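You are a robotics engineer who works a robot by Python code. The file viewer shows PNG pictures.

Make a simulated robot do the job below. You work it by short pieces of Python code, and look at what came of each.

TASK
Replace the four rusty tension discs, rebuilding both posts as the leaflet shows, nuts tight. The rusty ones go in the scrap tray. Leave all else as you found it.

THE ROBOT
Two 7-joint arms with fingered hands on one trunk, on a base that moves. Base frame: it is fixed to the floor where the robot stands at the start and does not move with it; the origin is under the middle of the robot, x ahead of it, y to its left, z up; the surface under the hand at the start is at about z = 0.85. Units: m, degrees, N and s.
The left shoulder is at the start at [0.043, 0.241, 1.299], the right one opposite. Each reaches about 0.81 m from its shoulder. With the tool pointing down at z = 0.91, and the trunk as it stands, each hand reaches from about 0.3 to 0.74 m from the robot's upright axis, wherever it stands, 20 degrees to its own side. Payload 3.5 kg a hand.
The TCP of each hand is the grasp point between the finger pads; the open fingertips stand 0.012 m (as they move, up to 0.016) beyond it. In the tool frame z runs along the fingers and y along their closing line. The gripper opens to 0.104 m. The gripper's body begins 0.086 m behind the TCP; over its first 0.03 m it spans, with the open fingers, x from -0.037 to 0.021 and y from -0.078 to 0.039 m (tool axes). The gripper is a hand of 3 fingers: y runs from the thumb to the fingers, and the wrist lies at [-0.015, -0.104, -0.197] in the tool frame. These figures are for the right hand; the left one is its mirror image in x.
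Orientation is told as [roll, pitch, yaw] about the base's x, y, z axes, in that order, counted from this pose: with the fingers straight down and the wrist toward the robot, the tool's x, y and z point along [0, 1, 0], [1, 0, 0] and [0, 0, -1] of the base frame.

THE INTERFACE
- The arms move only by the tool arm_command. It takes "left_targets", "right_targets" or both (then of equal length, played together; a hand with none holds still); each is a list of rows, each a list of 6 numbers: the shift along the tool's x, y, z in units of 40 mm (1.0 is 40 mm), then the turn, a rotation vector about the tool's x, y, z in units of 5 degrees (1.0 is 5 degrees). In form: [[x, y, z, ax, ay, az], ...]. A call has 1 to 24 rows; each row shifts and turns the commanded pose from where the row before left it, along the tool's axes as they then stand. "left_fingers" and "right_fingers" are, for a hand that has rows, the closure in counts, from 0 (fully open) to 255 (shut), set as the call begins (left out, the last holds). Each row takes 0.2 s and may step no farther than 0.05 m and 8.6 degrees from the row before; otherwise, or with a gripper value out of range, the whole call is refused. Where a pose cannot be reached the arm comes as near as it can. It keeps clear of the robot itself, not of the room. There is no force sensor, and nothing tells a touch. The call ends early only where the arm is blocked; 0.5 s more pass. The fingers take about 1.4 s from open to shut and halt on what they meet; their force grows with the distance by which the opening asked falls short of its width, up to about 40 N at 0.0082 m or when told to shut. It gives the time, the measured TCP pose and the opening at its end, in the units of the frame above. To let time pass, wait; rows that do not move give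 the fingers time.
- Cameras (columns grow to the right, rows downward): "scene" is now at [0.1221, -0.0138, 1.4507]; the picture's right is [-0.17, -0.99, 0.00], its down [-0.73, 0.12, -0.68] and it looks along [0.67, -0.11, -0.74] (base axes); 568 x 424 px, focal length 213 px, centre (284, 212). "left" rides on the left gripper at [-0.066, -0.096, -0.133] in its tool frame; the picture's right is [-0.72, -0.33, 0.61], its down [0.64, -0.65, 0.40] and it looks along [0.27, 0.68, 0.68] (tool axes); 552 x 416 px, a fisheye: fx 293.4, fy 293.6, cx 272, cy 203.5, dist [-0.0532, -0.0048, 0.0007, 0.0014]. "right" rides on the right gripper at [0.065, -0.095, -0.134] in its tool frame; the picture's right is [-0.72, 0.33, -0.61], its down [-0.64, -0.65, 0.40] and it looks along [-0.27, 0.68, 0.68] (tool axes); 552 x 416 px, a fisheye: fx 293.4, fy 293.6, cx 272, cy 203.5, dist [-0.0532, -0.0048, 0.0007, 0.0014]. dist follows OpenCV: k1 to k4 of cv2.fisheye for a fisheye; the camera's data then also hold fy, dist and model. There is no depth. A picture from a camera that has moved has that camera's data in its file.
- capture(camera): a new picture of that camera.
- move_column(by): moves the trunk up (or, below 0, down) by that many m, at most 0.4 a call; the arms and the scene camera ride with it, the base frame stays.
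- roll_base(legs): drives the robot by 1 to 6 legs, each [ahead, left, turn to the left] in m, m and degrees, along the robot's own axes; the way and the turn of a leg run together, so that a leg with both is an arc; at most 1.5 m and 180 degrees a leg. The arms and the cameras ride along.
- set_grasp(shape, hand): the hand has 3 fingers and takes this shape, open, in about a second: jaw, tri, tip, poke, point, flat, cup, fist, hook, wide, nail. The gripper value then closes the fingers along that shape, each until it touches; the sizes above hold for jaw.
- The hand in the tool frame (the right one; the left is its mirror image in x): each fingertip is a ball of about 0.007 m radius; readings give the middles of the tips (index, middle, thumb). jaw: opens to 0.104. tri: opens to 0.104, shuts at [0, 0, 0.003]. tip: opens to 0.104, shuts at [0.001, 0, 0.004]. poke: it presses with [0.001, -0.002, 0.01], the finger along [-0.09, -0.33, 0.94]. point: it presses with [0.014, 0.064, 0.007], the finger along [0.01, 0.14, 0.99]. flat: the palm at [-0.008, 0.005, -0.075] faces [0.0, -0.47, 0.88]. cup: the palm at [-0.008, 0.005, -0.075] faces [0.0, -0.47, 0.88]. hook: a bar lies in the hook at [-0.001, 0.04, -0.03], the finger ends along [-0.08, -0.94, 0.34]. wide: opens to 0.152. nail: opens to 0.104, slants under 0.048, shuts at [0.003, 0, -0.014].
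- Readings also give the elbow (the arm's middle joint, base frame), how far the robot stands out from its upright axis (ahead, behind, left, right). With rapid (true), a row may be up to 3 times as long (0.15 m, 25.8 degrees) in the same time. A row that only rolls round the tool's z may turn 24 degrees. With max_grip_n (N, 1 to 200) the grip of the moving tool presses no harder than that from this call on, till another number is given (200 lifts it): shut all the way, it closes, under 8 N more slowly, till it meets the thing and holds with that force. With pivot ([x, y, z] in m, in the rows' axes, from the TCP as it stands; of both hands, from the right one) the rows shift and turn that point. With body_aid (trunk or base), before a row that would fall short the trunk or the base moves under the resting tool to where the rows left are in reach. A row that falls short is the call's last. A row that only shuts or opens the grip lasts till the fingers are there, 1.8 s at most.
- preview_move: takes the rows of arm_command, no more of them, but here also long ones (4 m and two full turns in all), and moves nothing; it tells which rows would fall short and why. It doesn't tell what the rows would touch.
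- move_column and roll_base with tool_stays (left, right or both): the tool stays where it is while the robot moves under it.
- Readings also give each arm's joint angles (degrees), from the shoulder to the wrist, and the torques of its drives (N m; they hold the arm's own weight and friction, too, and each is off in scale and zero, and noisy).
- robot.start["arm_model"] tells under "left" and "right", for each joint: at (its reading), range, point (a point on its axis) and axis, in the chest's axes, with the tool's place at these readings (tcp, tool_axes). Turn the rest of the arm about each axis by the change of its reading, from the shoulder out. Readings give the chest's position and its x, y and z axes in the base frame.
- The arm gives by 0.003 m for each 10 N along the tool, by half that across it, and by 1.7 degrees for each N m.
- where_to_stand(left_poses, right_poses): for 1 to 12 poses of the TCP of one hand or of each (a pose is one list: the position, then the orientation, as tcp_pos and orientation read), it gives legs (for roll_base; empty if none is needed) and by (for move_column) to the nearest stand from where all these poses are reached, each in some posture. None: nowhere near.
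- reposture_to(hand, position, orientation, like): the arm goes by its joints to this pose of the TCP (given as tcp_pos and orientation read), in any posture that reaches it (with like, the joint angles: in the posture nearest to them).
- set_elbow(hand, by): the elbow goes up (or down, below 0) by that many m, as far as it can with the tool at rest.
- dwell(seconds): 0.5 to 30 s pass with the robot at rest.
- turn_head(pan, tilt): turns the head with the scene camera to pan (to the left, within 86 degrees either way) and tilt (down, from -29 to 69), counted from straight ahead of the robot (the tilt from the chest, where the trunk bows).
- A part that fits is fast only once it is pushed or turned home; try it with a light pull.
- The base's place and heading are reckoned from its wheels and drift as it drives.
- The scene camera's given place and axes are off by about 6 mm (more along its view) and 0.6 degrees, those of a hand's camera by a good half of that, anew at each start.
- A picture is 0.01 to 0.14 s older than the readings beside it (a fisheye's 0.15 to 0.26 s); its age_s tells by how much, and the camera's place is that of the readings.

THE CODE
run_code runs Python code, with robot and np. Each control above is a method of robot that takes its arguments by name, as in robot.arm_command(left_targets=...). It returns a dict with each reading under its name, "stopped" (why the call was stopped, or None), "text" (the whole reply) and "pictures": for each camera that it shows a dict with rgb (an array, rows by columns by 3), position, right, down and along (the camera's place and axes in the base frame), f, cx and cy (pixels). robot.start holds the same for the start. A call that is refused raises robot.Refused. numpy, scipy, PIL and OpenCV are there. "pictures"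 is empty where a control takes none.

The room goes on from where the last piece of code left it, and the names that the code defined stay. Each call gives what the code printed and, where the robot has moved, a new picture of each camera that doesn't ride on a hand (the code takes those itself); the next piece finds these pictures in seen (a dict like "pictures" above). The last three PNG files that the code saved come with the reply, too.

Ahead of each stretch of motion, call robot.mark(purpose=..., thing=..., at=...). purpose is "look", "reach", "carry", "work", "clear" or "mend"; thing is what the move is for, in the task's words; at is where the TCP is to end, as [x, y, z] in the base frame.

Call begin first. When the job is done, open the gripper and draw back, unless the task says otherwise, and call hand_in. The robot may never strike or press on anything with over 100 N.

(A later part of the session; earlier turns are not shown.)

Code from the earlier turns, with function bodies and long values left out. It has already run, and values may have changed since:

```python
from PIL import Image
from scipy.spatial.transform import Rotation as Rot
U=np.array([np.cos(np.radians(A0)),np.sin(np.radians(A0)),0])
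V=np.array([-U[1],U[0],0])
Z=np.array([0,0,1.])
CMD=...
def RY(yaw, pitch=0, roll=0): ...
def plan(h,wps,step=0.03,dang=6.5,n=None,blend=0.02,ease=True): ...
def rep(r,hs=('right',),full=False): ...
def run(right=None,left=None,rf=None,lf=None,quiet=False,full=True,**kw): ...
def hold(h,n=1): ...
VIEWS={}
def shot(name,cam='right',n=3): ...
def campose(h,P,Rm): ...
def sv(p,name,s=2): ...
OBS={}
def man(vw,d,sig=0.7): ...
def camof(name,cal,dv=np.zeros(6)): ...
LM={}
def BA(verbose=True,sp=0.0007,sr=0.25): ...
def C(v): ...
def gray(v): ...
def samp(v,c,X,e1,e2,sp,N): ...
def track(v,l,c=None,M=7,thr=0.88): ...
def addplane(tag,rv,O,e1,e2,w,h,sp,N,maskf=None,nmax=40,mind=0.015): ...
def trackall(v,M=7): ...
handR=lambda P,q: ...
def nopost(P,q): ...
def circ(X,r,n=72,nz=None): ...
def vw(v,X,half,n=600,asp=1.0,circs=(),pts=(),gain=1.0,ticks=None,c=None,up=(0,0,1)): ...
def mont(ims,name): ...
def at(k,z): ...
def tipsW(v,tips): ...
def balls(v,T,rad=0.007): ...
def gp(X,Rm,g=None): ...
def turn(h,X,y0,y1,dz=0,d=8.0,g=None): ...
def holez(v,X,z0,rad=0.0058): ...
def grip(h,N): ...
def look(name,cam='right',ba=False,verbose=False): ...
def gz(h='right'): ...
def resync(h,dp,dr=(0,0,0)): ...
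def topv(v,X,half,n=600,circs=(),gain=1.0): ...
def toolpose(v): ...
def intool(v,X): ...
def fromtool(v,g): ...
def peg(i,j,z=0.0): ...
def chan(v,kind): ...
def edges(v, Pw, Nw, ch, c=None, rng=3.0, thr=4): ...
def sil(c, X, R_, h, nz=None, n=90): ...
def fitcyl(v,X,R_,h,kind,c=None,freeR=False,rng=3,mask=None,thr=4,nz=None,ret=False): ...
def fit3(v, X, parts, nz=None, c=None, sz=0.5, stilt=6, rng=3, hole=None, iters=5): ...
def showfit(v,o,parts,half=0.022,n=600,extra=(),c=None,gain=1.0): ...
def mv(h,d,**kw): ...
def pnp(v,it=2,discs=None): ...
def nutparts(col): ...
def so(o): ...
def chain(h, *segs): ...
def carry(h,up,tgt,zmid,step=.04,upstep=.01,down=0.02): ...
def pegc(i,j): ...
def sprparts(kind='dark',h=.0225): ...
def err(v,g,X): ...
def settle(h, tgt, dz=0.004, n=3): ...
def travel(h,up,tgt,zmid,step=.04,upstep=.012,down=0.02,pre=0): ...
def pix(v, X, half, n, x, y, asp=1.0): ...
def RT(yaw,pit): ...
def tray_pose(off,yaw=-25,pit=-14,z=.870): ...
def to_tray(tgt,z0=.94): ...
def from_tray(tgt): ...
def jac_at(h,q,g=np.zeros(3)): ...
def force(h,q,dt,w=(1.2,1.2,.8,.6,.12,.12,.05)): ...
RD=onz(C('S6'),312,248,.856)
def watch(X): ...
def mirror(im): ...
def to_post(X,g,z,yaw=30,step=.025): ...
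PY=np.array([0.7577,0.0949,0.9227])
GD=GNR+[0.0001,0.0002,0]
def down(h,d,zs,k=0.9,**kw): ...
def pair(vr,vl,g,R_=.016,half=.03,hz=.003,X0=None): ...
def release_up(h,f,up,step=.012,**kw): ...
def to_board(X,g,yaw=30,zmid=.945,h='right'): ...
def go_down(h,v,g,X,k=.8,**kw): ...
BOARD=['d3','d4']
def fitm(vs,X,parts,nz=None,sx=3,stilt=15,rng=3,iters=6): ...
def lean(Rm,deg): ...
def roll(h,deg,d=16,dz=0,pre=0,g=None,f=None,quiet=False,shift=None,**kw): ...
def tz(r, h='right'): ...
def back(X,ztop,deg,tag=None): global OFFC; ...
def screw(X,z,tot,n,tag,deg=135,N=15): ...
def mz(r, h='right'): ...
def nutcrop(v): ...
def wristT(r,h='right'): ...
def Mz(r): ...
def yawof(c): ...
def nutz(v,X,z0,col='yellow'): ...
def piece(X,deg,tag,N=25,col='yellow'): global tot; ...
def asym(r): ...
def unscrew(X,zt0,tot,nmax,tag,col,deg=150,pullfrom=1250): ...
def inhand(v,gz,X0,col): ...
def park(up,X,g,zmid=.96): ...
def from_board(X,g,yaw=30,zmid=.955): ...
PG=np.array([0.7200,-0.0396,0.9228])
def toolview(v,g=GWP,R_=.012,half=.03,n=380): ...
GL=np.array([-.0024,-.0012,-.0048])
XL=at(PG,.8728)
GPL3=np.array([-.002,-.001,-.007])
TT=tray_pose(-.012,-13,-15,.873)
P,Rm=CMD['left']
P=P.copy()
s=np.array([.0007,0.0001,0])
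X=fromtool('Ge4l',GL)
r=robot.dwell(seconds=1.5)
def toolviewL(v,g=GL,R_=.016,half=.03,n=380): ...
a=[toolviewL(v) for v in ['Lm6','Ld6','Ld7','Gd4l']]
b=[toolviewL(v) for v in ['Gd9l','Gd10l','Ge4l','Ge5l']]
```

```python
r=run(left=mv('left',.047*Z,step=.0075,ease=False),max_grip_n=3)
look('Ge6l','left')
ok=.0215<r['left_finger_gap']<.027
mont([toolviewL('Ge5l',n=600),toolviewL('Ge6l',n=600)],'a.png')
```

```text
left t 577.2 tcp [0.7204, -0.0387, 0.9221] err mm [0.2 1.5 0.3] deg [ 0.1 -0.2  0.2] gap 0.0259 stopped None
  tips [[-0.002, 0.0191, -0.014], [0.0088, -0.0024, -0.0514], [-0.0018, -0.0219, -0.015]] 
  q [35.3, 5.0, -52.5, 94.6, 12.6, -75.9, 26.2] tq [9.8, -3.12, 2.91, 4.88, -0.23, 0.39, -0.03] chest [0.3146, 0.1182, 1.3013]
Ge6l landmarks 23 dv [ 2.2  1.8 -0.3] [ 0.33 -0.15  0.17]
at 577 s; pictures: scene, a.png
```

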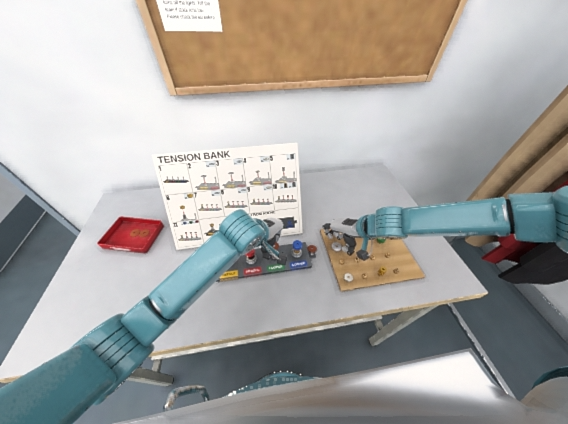

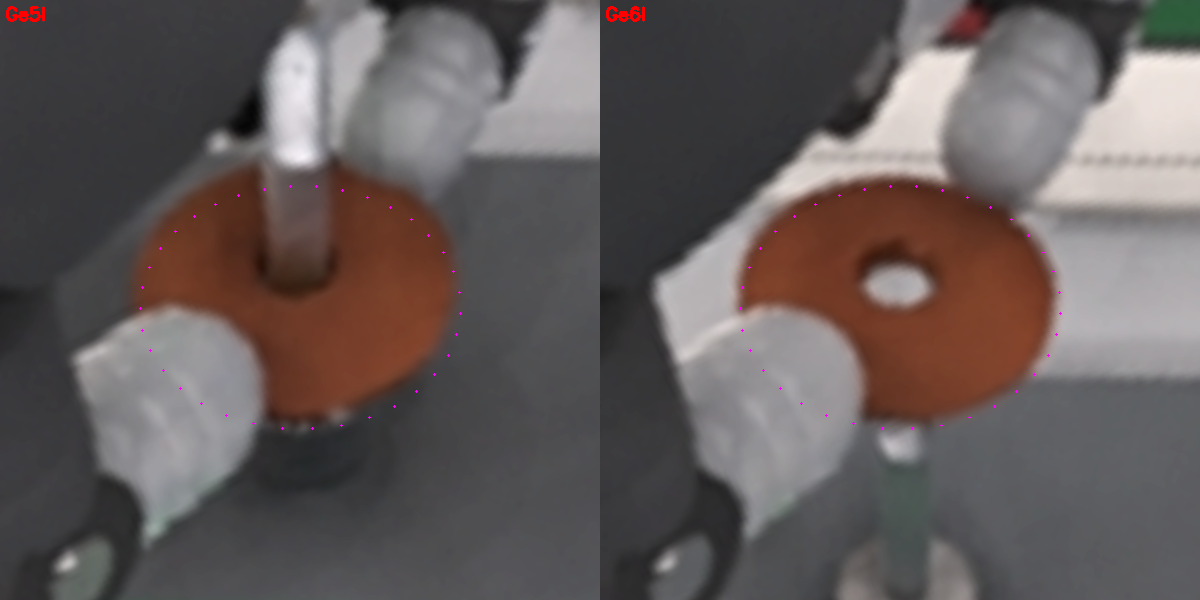

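```python
r=run(left=to_tray(TT),max_grip_n=3)
shot('Ge7l','left',3);sv(VIEWS['Ge7l'],'a.png')
look('Ge7')
mont([vw('Ge7',RD,.04,n=750,circs=[(RD,.016)]),topv('Ge7',at(RD,.853),.06,n=750)],'b.png')
```

```text
left t 582.2 tcp [1.0106, 0.3464, 0.8701] err mm [0.6 1.4 0.7] deg [ 0.3 -0.1 -0.2] gap 0.0259 stopped None
  tips [[-0.0023, 0.018, -0.0133], [0.0088, -0.0024, -0.0514], [-0.0018, -0.0219, -0.015]] 
  q [42.2, 31.6, -21.1, 42.1, 73.5, -33.7, -46.0] tq [11.56, 5.74, 2.64, 4.43, 0.19, 0.53, 0.11] chest [0.3145, 0.1182, 1.3013]
Ge7 landmarks 9 dv [ 0.6  0.6 -0.3] [ 0.16 -0.18 -0.16]
at 582 s; pictures: scene, a.png, b.png
```

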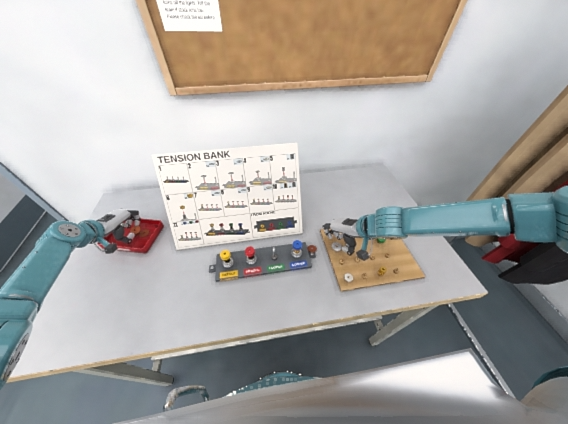

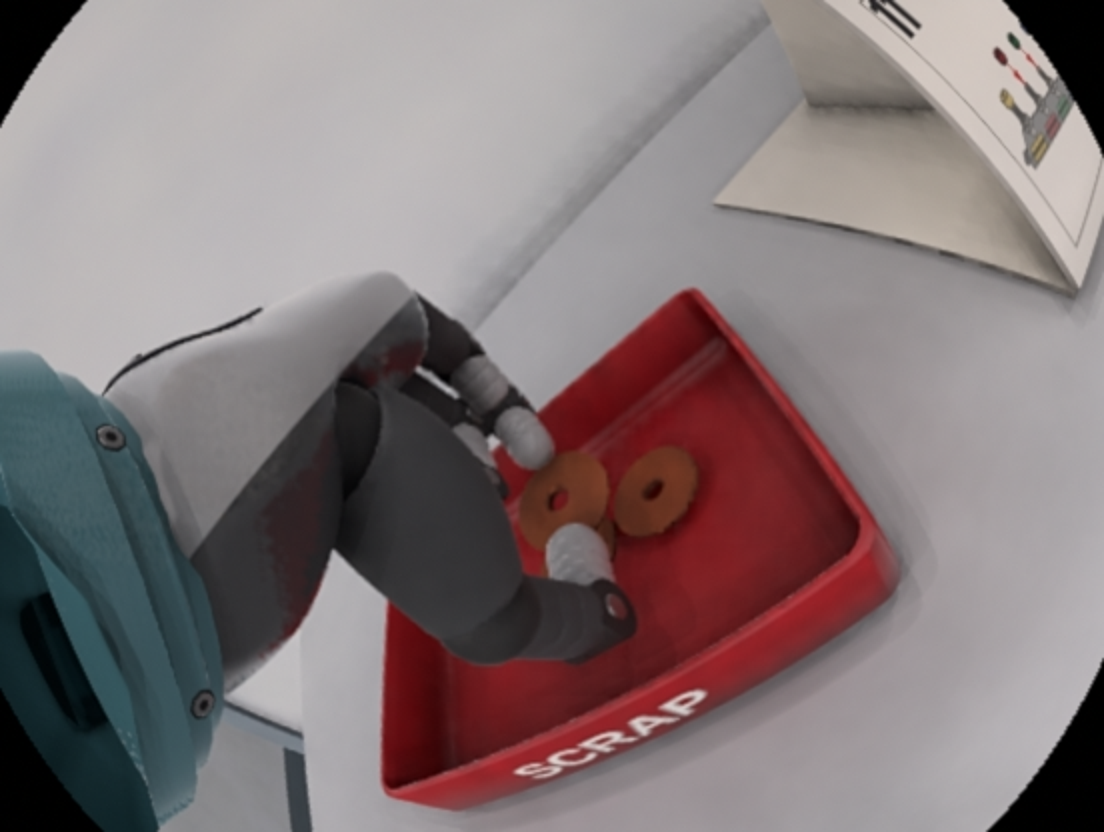

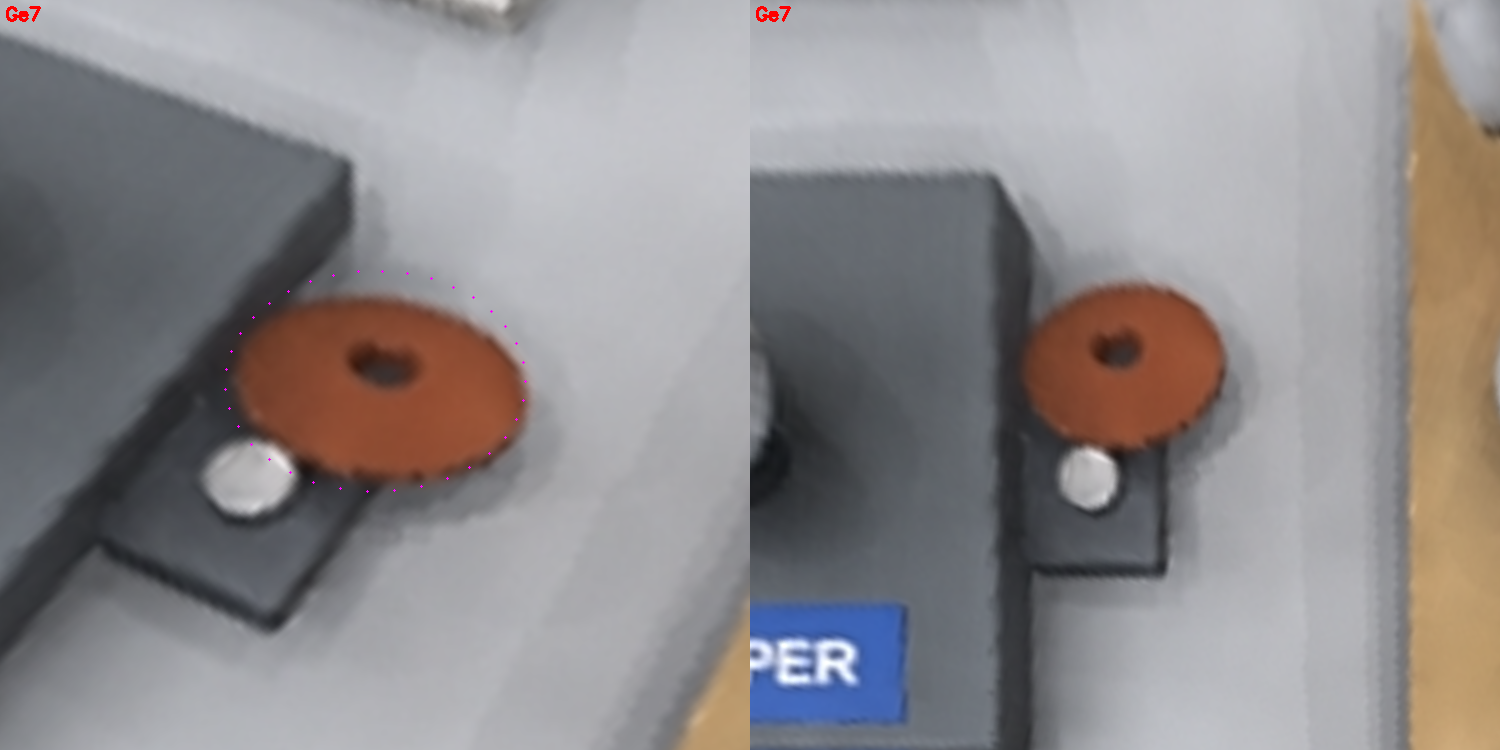

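```python
robot.mark(purpose='clear',thing='lower rusty disc of the green post',at=[float(x) for x in CMD['left'][0]])
r=run(left=hold('left',1),lf=150,max_grip_n=20,quiet=True)
shot('Ge8l','left',3);sv(VIEWS['Ge8l'],'a.png')
def longprev(h,wps):
    P,Rm=CMD[h];rows=[]
    for Q,R2 in wps:
        rows.append([*(Rm.T@(Q-P)/.04),*(np.degrees(Rot.from_matrix(Rm.T@R2).as_rotvec())/5)]);P,Rm=Q,R2
    return robot.preview_move(**{h+'_targets':[[float(x) for x in r] for r in rows]})['text']
for yaw,pit in [(-45,0),(-30,0),(-15,0),(0,0),(0,12),(10,0),(10,12),(0,-12)]:
    Rm=RT(yaw,pit);t=gp(at(RD,.853),Rm,GPL3)
    print(yaw,pit,longprev('left',[(at(PY+.15*V,.96),RT(-28,0)),(at(t[0],.96),Rm),t]).split('\n')[0][:400])
print(RT(0,12))
```

```text
-45 0 every row is in reach
-30 0 every row is in reach
-15 0 every row is in reach
0 0 left hand would fall short: row 3 (row 3: joint 2 at its end (1 is at the shoulder); short by 0.018 m and 0.0 degrees; the last pose is in reach with the trunk moved by -0.1 m; with body_aid the robot looks for a place from which the rows are in reach)
0 12 left hand would fall short: row 3 (row 3: joint 2 at its end (1 is at the shoulder); short by 0.062 m and 0.0 degrees; the last pose is in reach with the trunk moved by -0.1 m; with body_aid the robot looks for a place from which the rows are in reach)
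10 0 left hand would fall short: row 3 (row 3: joint 2 at its end (1 is at the shoulder); short by 0.079 m and 0.0 degrees; the last pose is in reach with the trunk moved by -0.1 m; with body_aid the robot looks for a place from which the rows are in reach)
10 12 left hand would fall short: row 3 (row 3: joint 2 at its end (1 is at the shoulder); short by 0.101 m and 0.0 degrees; the last pose is in reach with the trunk moved by -0.15 m; with body_aid the robot looks for a place from which the rows are in reach)
0 -12 left hand would fall short: row 3 (row 3: the arm would meet the robot's body; short by 0.01 m and 0.0 degrees; the last pose is in reach with the trunk moved by -0.05 m; with body_aid the robot looks for a place from which the rows are in reach)
[[ 0.2756  0.9403 -0.1999]
 [ 0.9613 -0.2696  0.0573]
 [ 0.     -0.2079 -0.9781]]
at 583 s; pictures: scene, a.png
```

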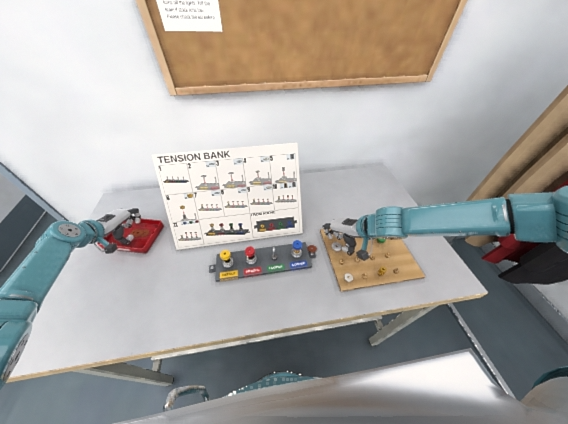

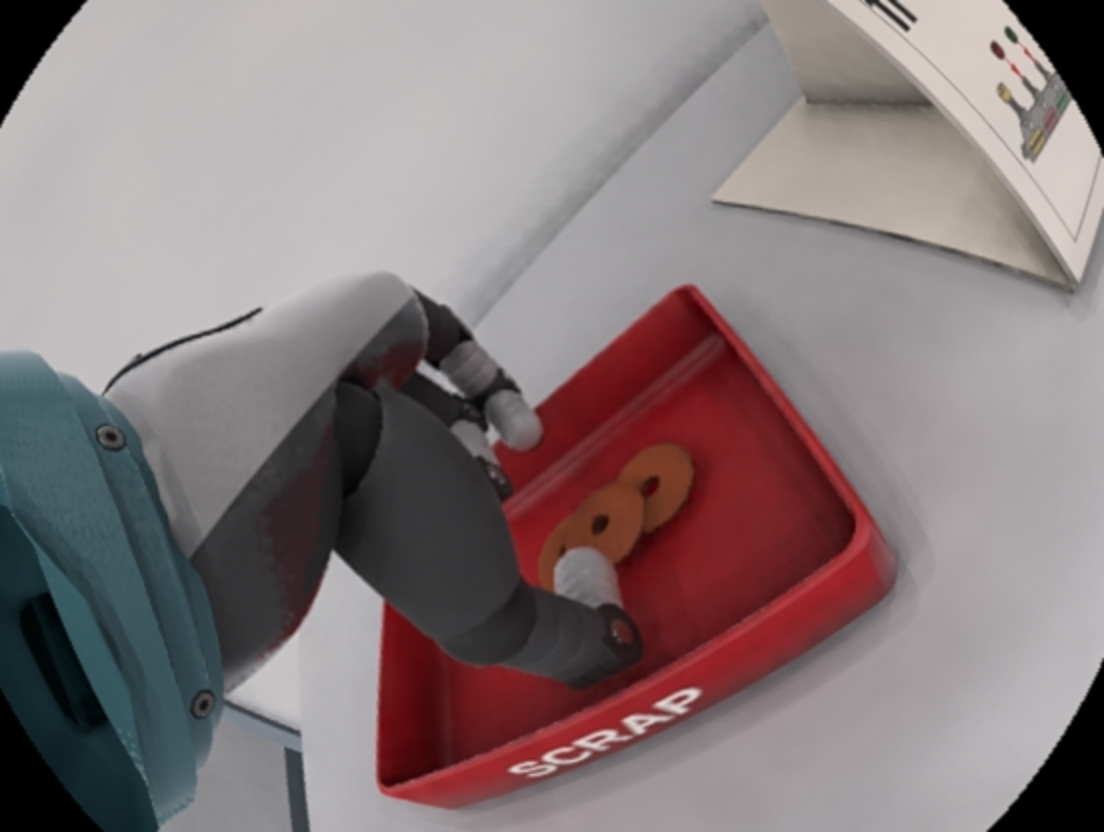

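```python
look('Gf0');print([l for l in LM if ('Gf0',l) in OBS])
o=fitcyl('Gf0',LM['d3'],.0159,.001,'steelwood',rng=3,thr=8,freeR=True);print(o)
GPR2=np.array([.0015,-.001,-.0064]);D3=at(o[0],.8675)
d=err('Gf0',GPR2,D3);P,Rm=CMD['right'];P=P.copy();dd=np.array([d[0]-.0005,d[1],0])*.9
pr=[(P+dd*a+d[2]*f*Z,Rm) for a,f in ((.6,.1),(1,.4),(1,.7),(1,.9),(1,1))]
Pl=CMD['left'][0].copy();wL=watch(PG)
pl=plan('left',[(at(Pl-.008*U,.92),None),(at(Pl-.11*U-.02*V,.94),RT(-20,-8)),(at(PY+.15*V-.02*U,.957),RT(-35,-2)),wL],step=.035,blend=.04)
print(len(pl))
robot.mark(purpose='reach',thing='new tension disc (dome up)',at=[float(x) for x in pr[-1][0]])
r=run(right=hold('right',len(pl)-5)+pr,left=pl)
look('Gf1');d=err('Gf1',GPR2,D3)
mont([vw('Gf1',D3,.04,n=750,circs=[(D3,.016)]),vw('Rd2',fromtool('Rd2',GPR2),.04,n=750,circs=[(fromtool('Rd2',GPR2),.016)])],'a.png')
```

```text
Gf0 landmarks 9 dv [ 0.4  0.5 -0.2] [ 0.18 -0.18 -0.17]
['lf27', 'pl1', 'pl2', 'pl3', 'pl4', 'pl5', 'pl7', 'pl9', 'd3']
(array([ 0.6711, -0.2363,  0.8673]), np.float64(0.01597836748227512), 73, 0.14294867558412364)
Gf0 part at [ 0.6714 -0.2358  0.8805] to target mm [ -0.3  -0.6 -13. ]
15
right t 586.8 tcp [0.669, -0.2388, 0.8609] err mm [-2.7 -0.8 -0.4] deg [ 0.   0.  -0.1] gap 0.0423 stopped None
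  tips [[0.0013, 0.0281, -0.0144], [-0.0087, -0.0041, -0.0478], [0.0008, -0.03, -0.0152]] 
  q [76.0, 54.9, -114.5, 99.3, 34.0, -23.8, 53.2] tq [9.85, 2.54, 3.74, 0.67, -0.09, 0.24, 0.11] chest [0.3147, 0.1182, 1.3009]
left t 586.8 tcp [0.7225, 0.1475, 0.9544] err mm [ 0.9  0.3 -0.6] deg [ 0.2 -0.  -0.3] gap 0.0428 stopped None
  tips [[-0.0014, 0.0278, -0.0134], [0.01, -0.0041, -0.047], [-0.0013, -0.0301, -0.0152]] 
  q [28.2, 40.8, -39.2, 119.0, 49.1, -69.7, -0.4] tq [7.2, 3.32, 4.4, 3.47, 0.05, 0.6, 0.01] chest [0.3147, 0.1182, 1.3009]
Gf1 landmarks 7 dv [-0.7 -0.3  0.1] [ 0.27  0.06 -0.05]
Gf1 part at [ 0.6697 -0.2371  0.8678] to target mm [ 1.5  0.8 -0.3]
at 587 s; pictures: scene, a.png
```

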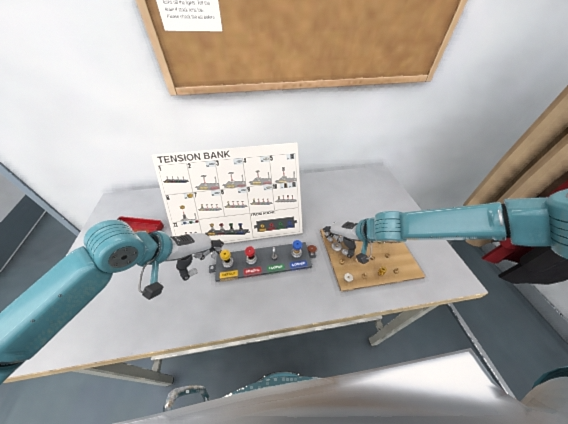

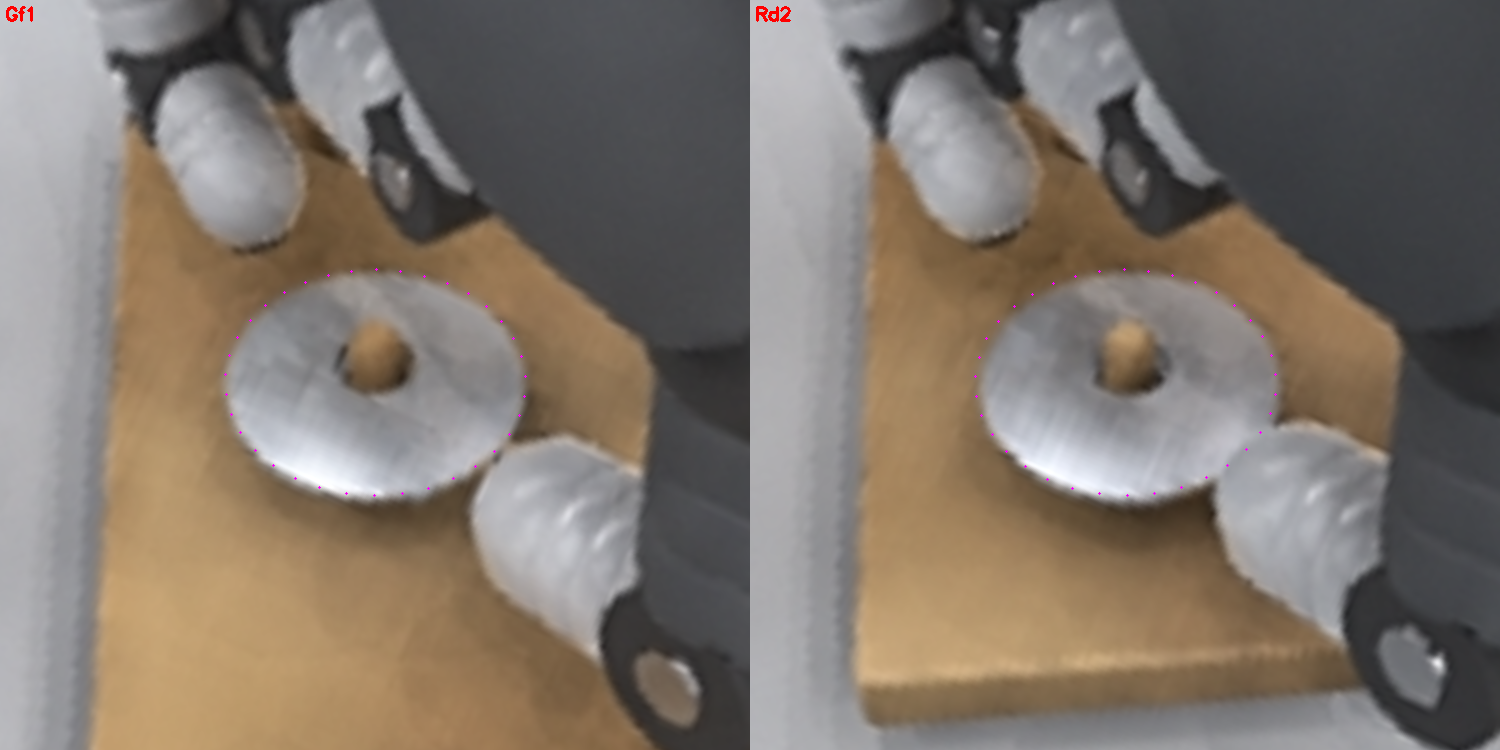

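```python
P,Rm=CMD['right'];P=P.copy()
r=run(right=[(P+np.array([.0012,.0006,-.0002]),Rm)],quiet=True)
r=grip('right',3);rep(r,['right'],True)
BOARD.remove('d3')
robot.mark(purpose='carry',thing='new tension disc (dome up)',at=[float(x) for x in gp(at(PG,.8728),RY(30),GD)[0]])
P,Rm=CMD['right'];P=P.copy()
r=run(right=[(P+.002*Z,Rm),(P+.0045*Z,Rm),(P+.006*Z,Rm)],max_grip_n=3)
look('Gf2')
mont([toolview(v,GD,.016,n=500) for v in ['Rd4','Rd5','Gf2']],'a.png')
```

```text
right t 588.9 tcp [0.6716, -0.2389, 0.8615] err mm [-1.3 -1.5  0.4] deg [ 0.   0.  -0.2] gap 0.0263 stopped None
  tips [[0.0016, 0.0186, -0.0139], [-0.0089, -0.0039, -0.0512], [0.0018, -0.0229, -0.0154]] 
  q [76.2, 54.7, -114.6, 99.1, 34.3, -23.8, 53.1] tq [9.64, 2.48, 3.17, 0.97, 0.01, 0.24, 0.12] chest [0.3146, 0.1182, 1.3009]
right t 589.7 tcp [0.6708, -0.2379, 0.8672] err mm [-2.1 -0.5  0.1] deg [ 0.1 -0.1 -0.2] gap 0.0264 stopped None
  tips [[0.0016, 0.0186, -0.0139], [-0.0089, -0.0041, -0.053], [0.0018, -0.0229, -0.0154]] 
  q [77.1, 55.1, -114.8, 100.0, 35.1, -24.2, 52.6] tq [10.29, 2.4, 3.12, 1.45, 0.1, 0.28, 0.05] chest [0.3147, 0.1181, 1.3009]
Gf2 landmarks 7 dv [-1.5 -0.6 -0.7] [ 0.08 -0.06 -0.14]
at 590 s; pictures: scene, a.png
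```

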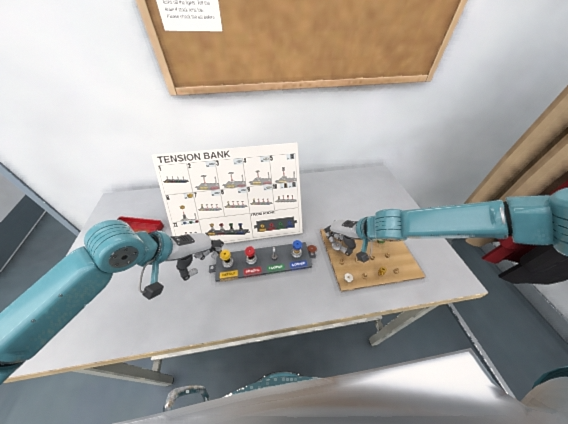

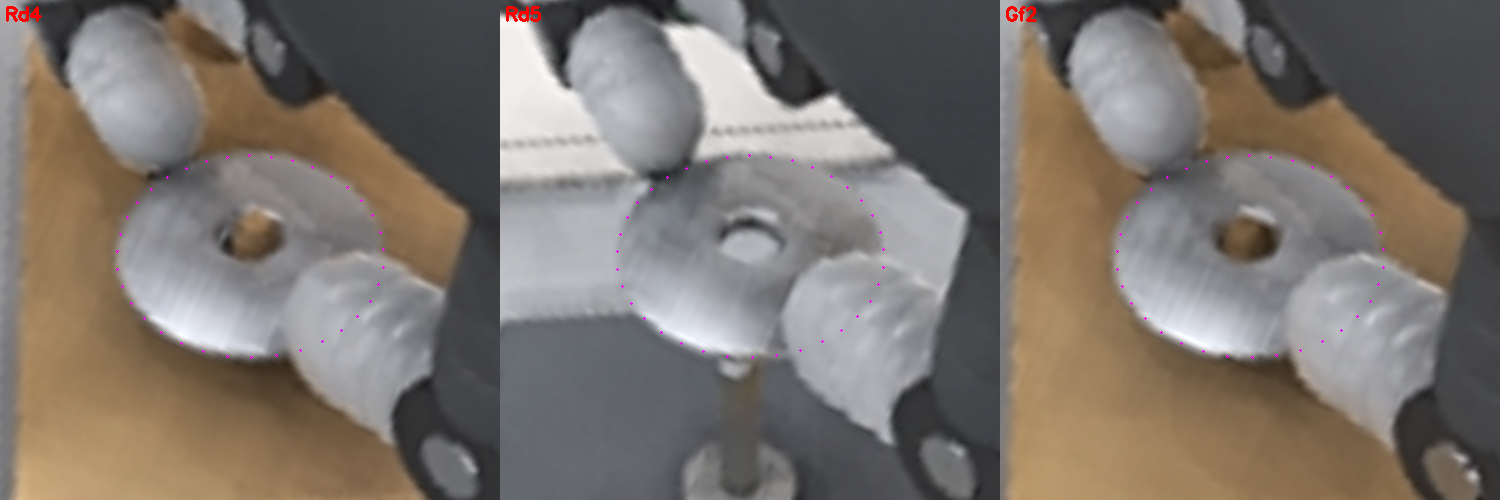

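```python
def to_green(g,z,yaw=30,off=(-.0003,.0005,0),up=.008,zt=.944,step=.028):
    tgt=gp(at(PG,z)+np.array(off),RY(yaw),g);P=CMD['right'][0].copy();t2=(tgt[0]+.005*Z,tgt[1]);zz=max(t2[0][2]+.004,zt-.004)
    return chain('right',lambda:mv('right',up*Z,step=.006,ease=False),
      lambda:plan('right',[(at(P,zt-.015),None),(at(tgt[0]-.035*U-.08*V,max(zt,zz)),tgt[1]),(at(tgt[0],zz),None),t2],step=step,blend=.04),lambda:settle('right',tgt,.005))
pr=to_green(GD,.926);print(len(pr))
for p_ in pr: print(p_[0].round(3),end=' ')
r=run(right=pr,max_grip_n=3)
look('Gf3');look('Gf3l','left')
d=err('Gf3',GD,at(PG,.926))
X=fromtool('Gf3',GD)
mont([vw(v,X-.003*Z,.03,n=750,circs=[(X,.016),(X+.0024*Z,.004),(at(PG,.917),.002),(at(PG,.905),.003)],gain=g_) for v,g_ in (('Gf3',1),('Gf3l',1.25))],'a.png')
```

```text
18
[ 0.673 -0.237  0.871] [ 0.673 -0.237  0.875] [ 0.673 -0.237  0.884] [ 0.673 -0.237  0.904] [ 0.672 -0.23   0.923] [ 0.671 -0.212  0.932] [ 0.67  -0.187  0.935] [ 0.668 -0.161  0.938] [ 0.667 -0.137  0.941] [ 0.671 -0.113  0.942] [ 0.68  -0.091  0.943] [ 0.695 -0.071  0.942] [ 0.711 -0.052  0.941] [ 0.721 -0.04   0.935] [ 0.721 -0.04   0.926] [ 0.721 -0.04   0.924] [ 0.721 -0.04   0.922] [ 0.721 -0.04   0.921] right t 593.6 tcp [0.7194, -0.0413, 0.9201] err mm [-1.4 -1.1 -1.1] deg [ 0.   0.  -0.2] gap 0.0262 stopped None
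  tips [[0.0016, 0.0186, -0.0139], [-0.0089, -0.0041, -0.053], [0.0018, -0.0229, -0.0154]] 
  q [79.4, 28.6, -107.7, 105.1, 33.2, -51.9, 71.2] tq [12.03, -0.13, 4.12, 0.87, -0.34, 0.14, 0.03] chest [0.3138, 0.1169, 1.3006]
Gf3 landmarks 51 dv [-1.2 -0.9  0.8] [ 0.16 -0.04 -0.12]
Gf3l landmarks 29 dv [ 2.7  0.7 -0.5] [ 0.18  0.06 -0.14]
Gf3 part at [ 0.7185 -0.04    0.9268] to target mm [ 1.5  0.4 -0.8]
at 594 s; pictures: scene, a.png
```

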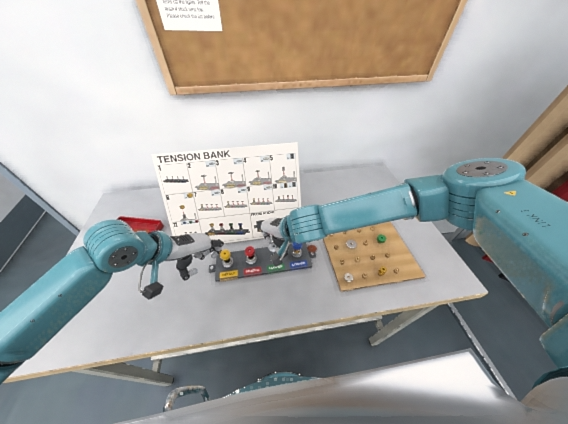

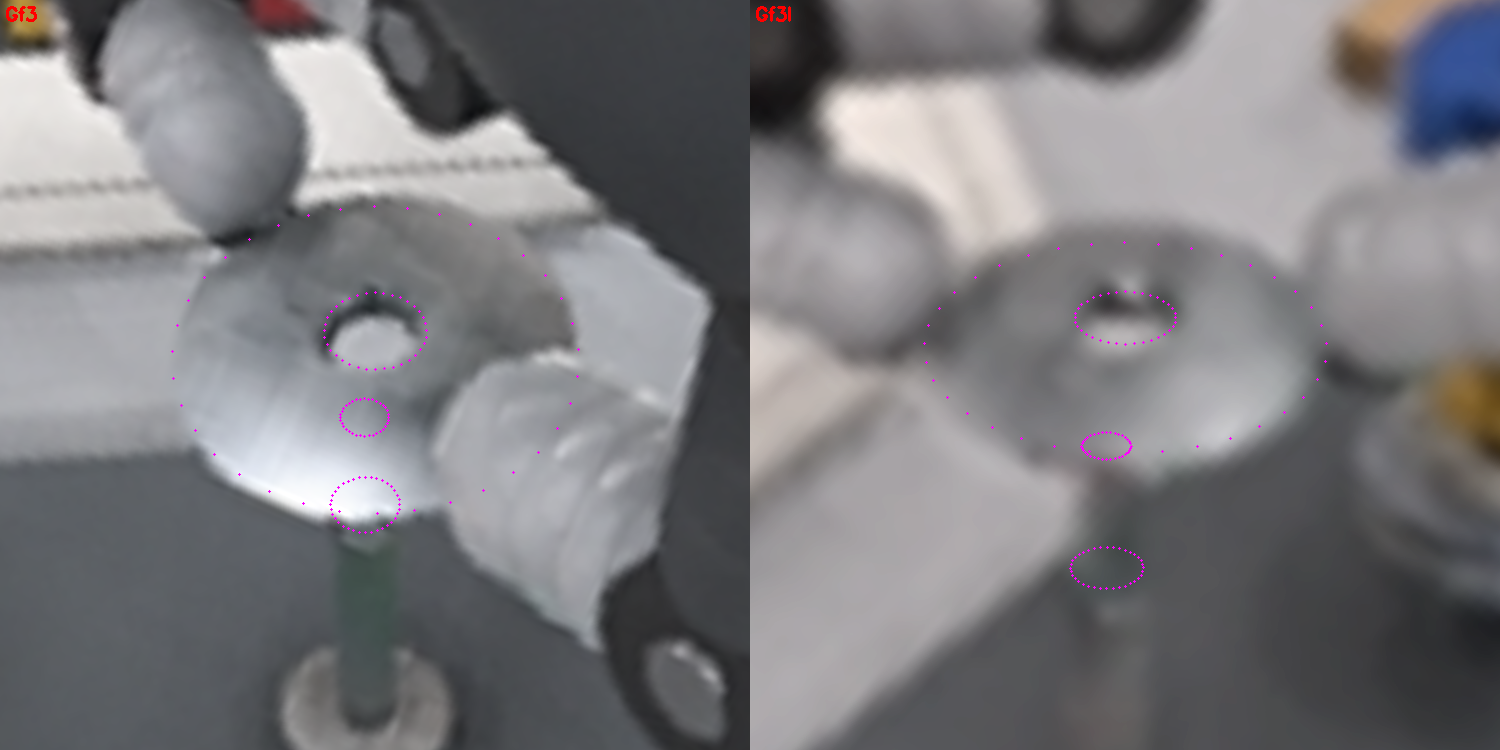

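```python
r=down('right',np.array([.0011,.0002]),[.002,.006,.010,.014,.017],k=1,max_grip_n=3)
look('Gf4');look('Gf4l','left')
d=err('Gf4',GD,at(PG,.8728))
X=fromtool('Gf4',GD)
mont([vw(v,X-.003*Z,.03,n=750,circs=[(X,.016),(X+.0024*Z,.004)],gain=g_) for v,g_ in (('Gf4',1),('Gf4l',1.25))],'a.png')
```

```text
right t 594.9 tcp [0.7206, -0.0417, 0.9053] err mm [-1.3 -1.7  1.1] deg [ 0.   0.  -0.2] gap 0.0262 stopped None
  tips [[0.0016, 0.0186, -0.0139], [-0.0089, -0.0041, -0.053], [0.0018, -0.0229, -0.0154]] 
  q [77.2, 27.9, -107.9, 102.7, 31.3, -50.5, 71.2] tq [11.8, 0.57, 3.99, 1.25, -0.36, 0.16, 0.08] chest [0.3139, 0.117, 1.3006]
Gf4 landmarks 48 dv [-0.4 -1.   2.1] [ 0.15 -0.03 -0.13]
Gf4l landmarks 29 dv [ 2.8  0.7 -0.4] [ 0.18  0.06 -0.15]
Gf4 part at [ 0.7204 -0.0399  0.9111] to target mm [ -0.4   0.3 -38.3]
at 595 s; pictures: scene, a.png
```

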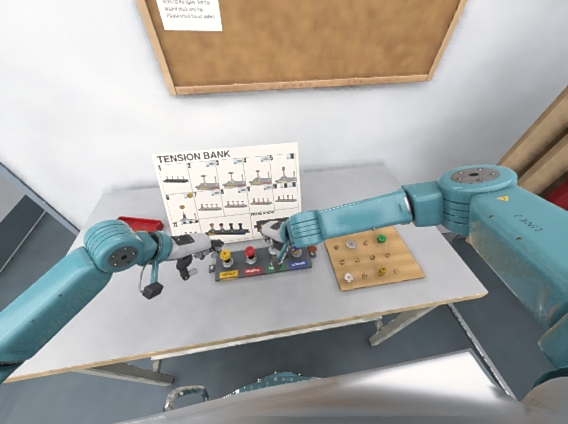

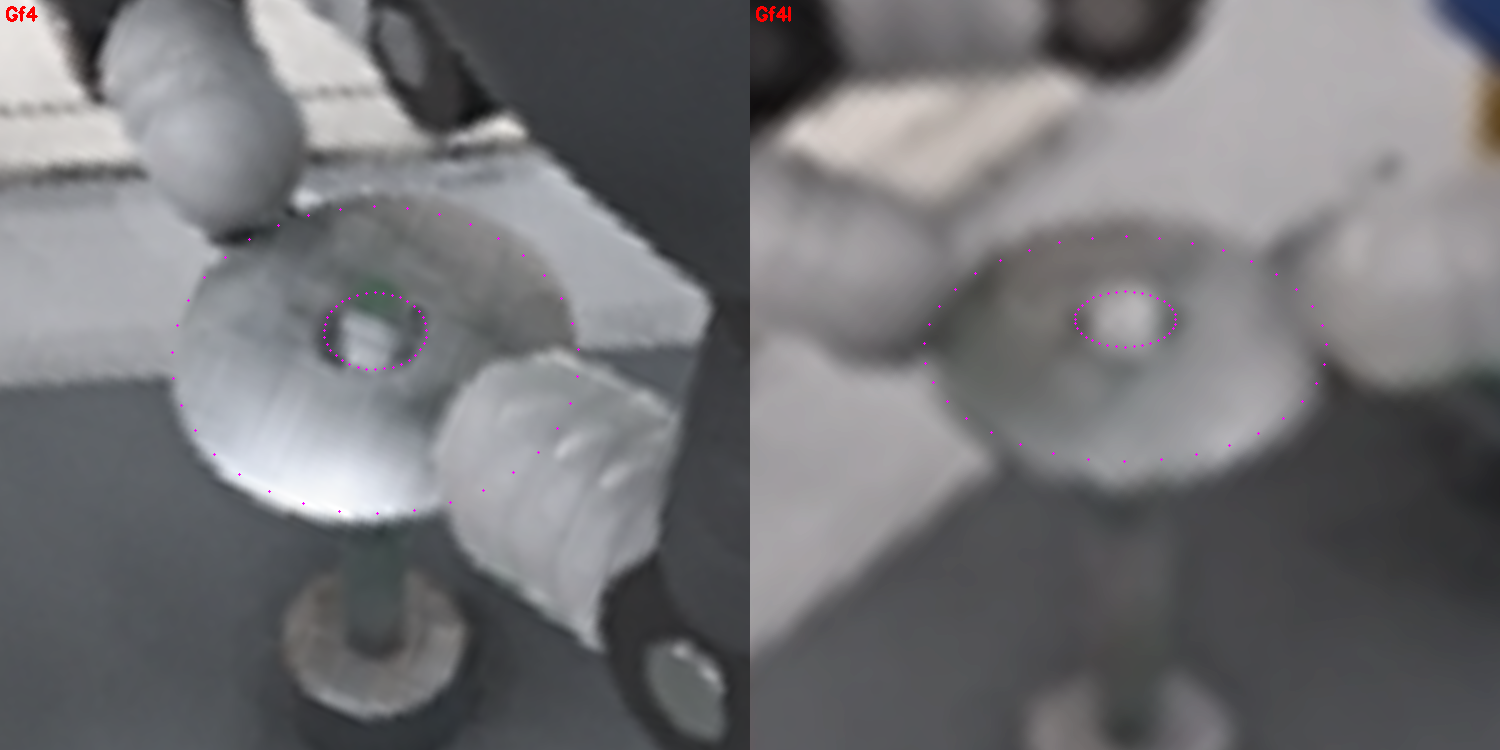

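```python
r=down('right',np.array([-.0004,.0002]),[.005,.014,.023,.031,.0355,.0375],k=1,max_grip_n=3)
look('Gf5');look('Gf5l','left')
d=err('Gf5',GD,at(PG,.8728))
X=at(PG,.8728)
mont([vw(v,X,.03,n=750,circs=[(X,.016),(X+.0024*Z,.004)],gain=g_) for v,g_ in (('Gf5',1),('Gf5l',1.25))],'a.png')
```

```text
right t 596.5 tcp [0.7205, -0.0419, 0.8677] err mm [-1.  -2.1  1. ] deg [ 0.  -0.1 -0.1] gap 0.0267 stopped None
  tips [[0.0016, 0.0186, -0.0139], [-0.0089, -0.0041, -0.053], [0.0011, -0.0223, -0.015]] 
  q [72.8, 26.1, -109.2, 97.1, 26.7, -46.9, 72.6] tq [11.61, 0.85, 3.25, 1.71, -0.22, 0.06, 0.07] chest [0.3131, 0.1181, 1.3012]
Gf5 landmarks 40 dv [ 0.  -0.7  0.2] [ 0.2  -0.07 -0.08]
Gf5l landmarks 28 dv [ 2.7  0.7 -0.5] [ 0.17  0.04 -0.13]
Gf5 part at [ 0.7204 -0.0394  0.8717] to target mm [-0.4 -0.2  1.1]
at 597 s; pictures: scene, a.png
```

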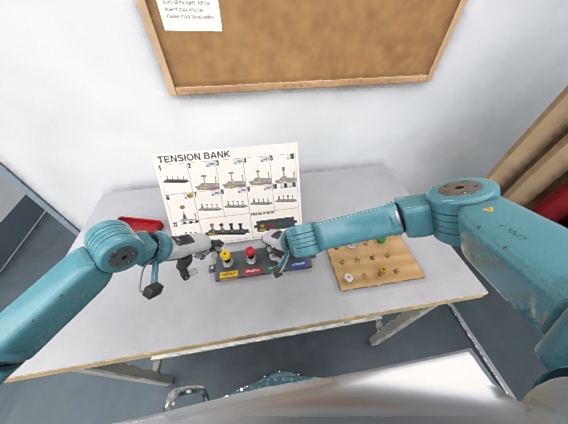

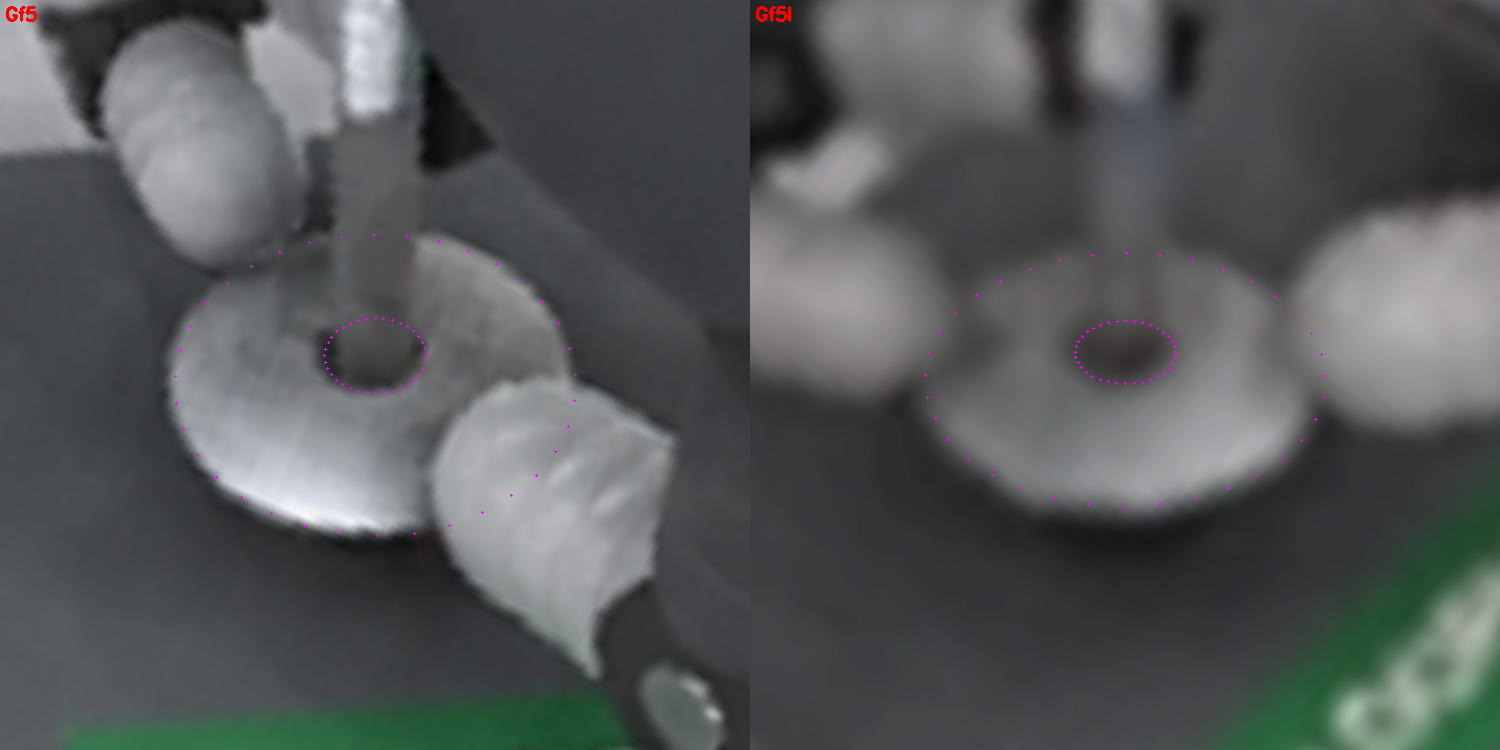

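```python
D4=at('d4',.8693)
robot.mark(purpose='clear',thing='new tension disc (dome up)',at=[float(x) for x in at(CMD['right'][0],.925)])
r=release_up('right',150,.058)
look('Gf6')
robot.mark(purpose='reach',thing='new tension disc (dome down)',at=[float(x) for x in gp(D4,RY(30),GPR2)[0]])
r=run(right=to_board(D4+.010*Z,GPR2))
look('Gg1')
o=fitcyl('Gg1',LM['d4'],.0159,.001,'steelwood',rng=3,thr=8,freeR=True);print(o)
d=err('Gg1',GPR2,D4)
X=at(PG,.8728)
mont([vw('Gf6',X,.03,n=750,circs=[(X,.016),(X+.0024*Z,.004)]),vw('Gg1',D4,.04,n=750,circs=[(D4,.016)])],'a.png')
```

```text
Gf6 landmarks 51 dv [-0.6 -1.5  0.2] [ 0.17 -0.06 -0.13]
right t 602.3 tcp [0.6576, -0.2863, 0.8726] err mm [-1.8 -1.1 -0.3] deg [ 0.   0.  -0.2] gap 0.0427 stopped None
  tips [[0.0012, 0.0279, -0.0128], [-0.009, -0.0046, -0.0479], [0.0019, -0.03, -0.015]] 
  q [83.3, 59.8, -122.2, 97.9, 44.4, -16.8, 43.2] tq [9.6, 1.89, 3.54, 0.69, -0.03, 0.27, 0.1] chest [0.3121, 0.1181, 1.3]
Gg1 landmarks 7 dv [-0.9  0.1  0.1] [ 0.3  -0.   -0.09]
(array([ 0.6581, -0.2839,  0.8682]), np.float64(0.015944893001846688), 74, 0.16742126240905986)
Gg1 part at [ 0.6571 -0.2839  0.8794] to target mm [  0.9  -0.  -10.1]
at 602 s; pictures: scene, a.png
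```

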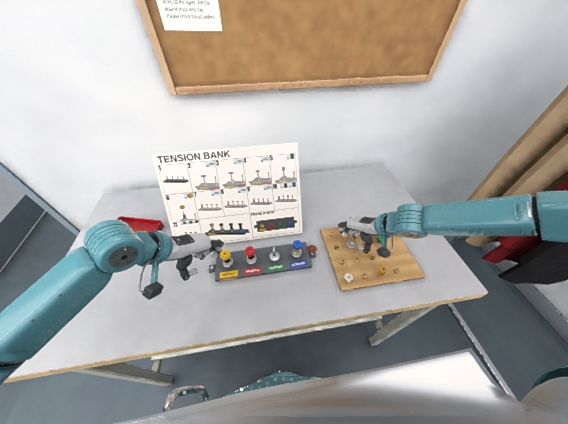

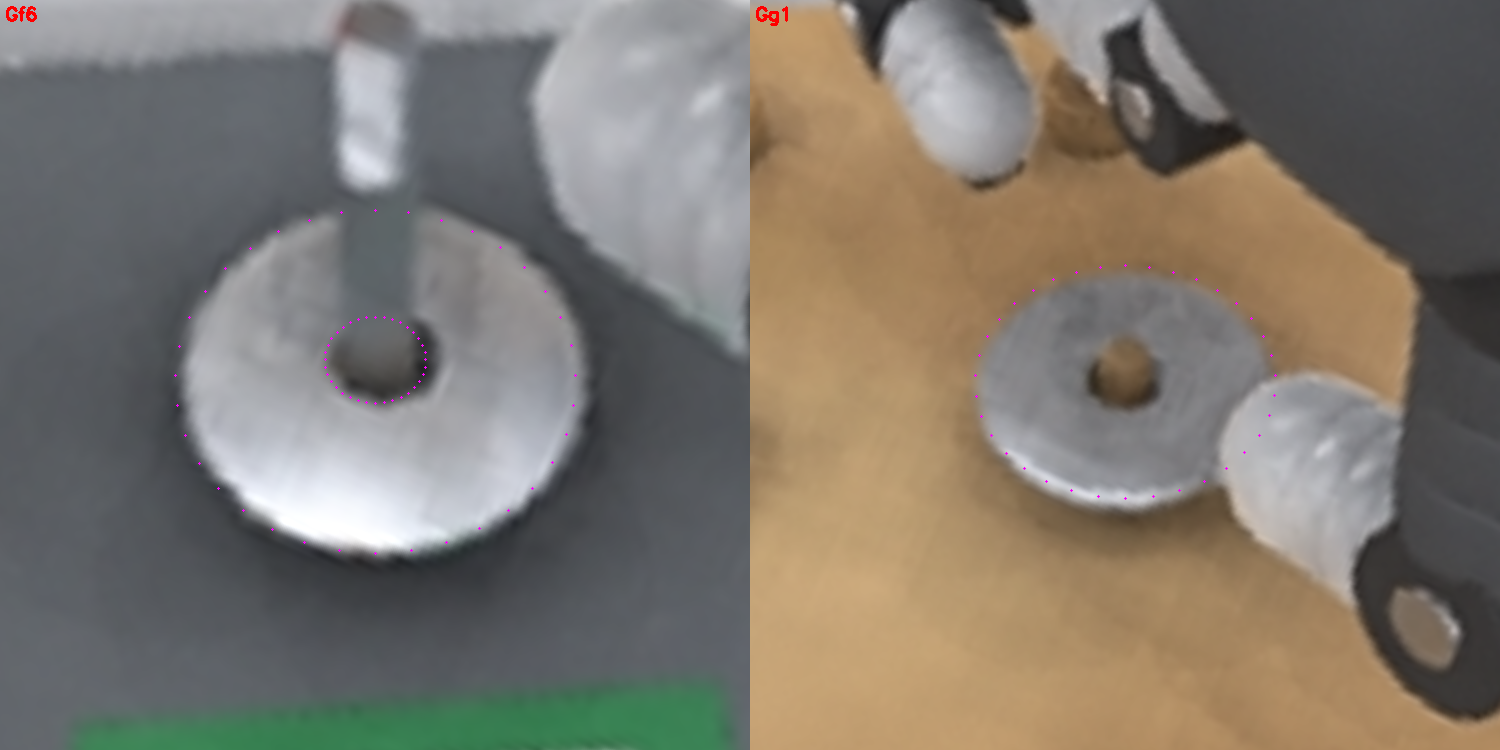

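```python
r=go_down('right','Gg1',GPR2,D4+np.array([0,0,-.0003]),k=.9)
look('Gg2');d=err('Gg2',GPR2,D4)
mont([toolview('Gg2',GPR2,.016,half=.04,n=750),toolview('Re3',GPR2,.016,half=.04,n=750)],'a.png')
```

```text
Gg1 part at [ 0.6571 -0.2839  0.8794] to target mm [  0.9  -0.  -10.4]
right t 603.6 tcp [0.6586, -0.2865, 0.8642] err mm [-1.6 -1.3  1.7] deg [ 0.  -0.1 -0.2] gap 0.0427 stopped None
  tips [[0.0012, 0.0279, -0.0128], [-0.009, -0.0046, -0.0479], [0.0019, -0.03, -0.015]] 
  q [81.0, 59.0, -120.9, 96.1, 42.9, -16.0, 43.9] tq [9.61, 2.57, 3.12, 0.52, 0.06, 0.41, 0.02] chest [0.3121, 0.1181, 1.3]
Gg2 landmarks 6 dv [-0.2  0.7  0.1] [ 0.3  -0.01 -0.06]
Gg2 part at [ 0.6587 -0.2833  0.869 ] to target mm [-0.6 -0.7  0.3]
at 604 s; pictures: scene, a.png
```

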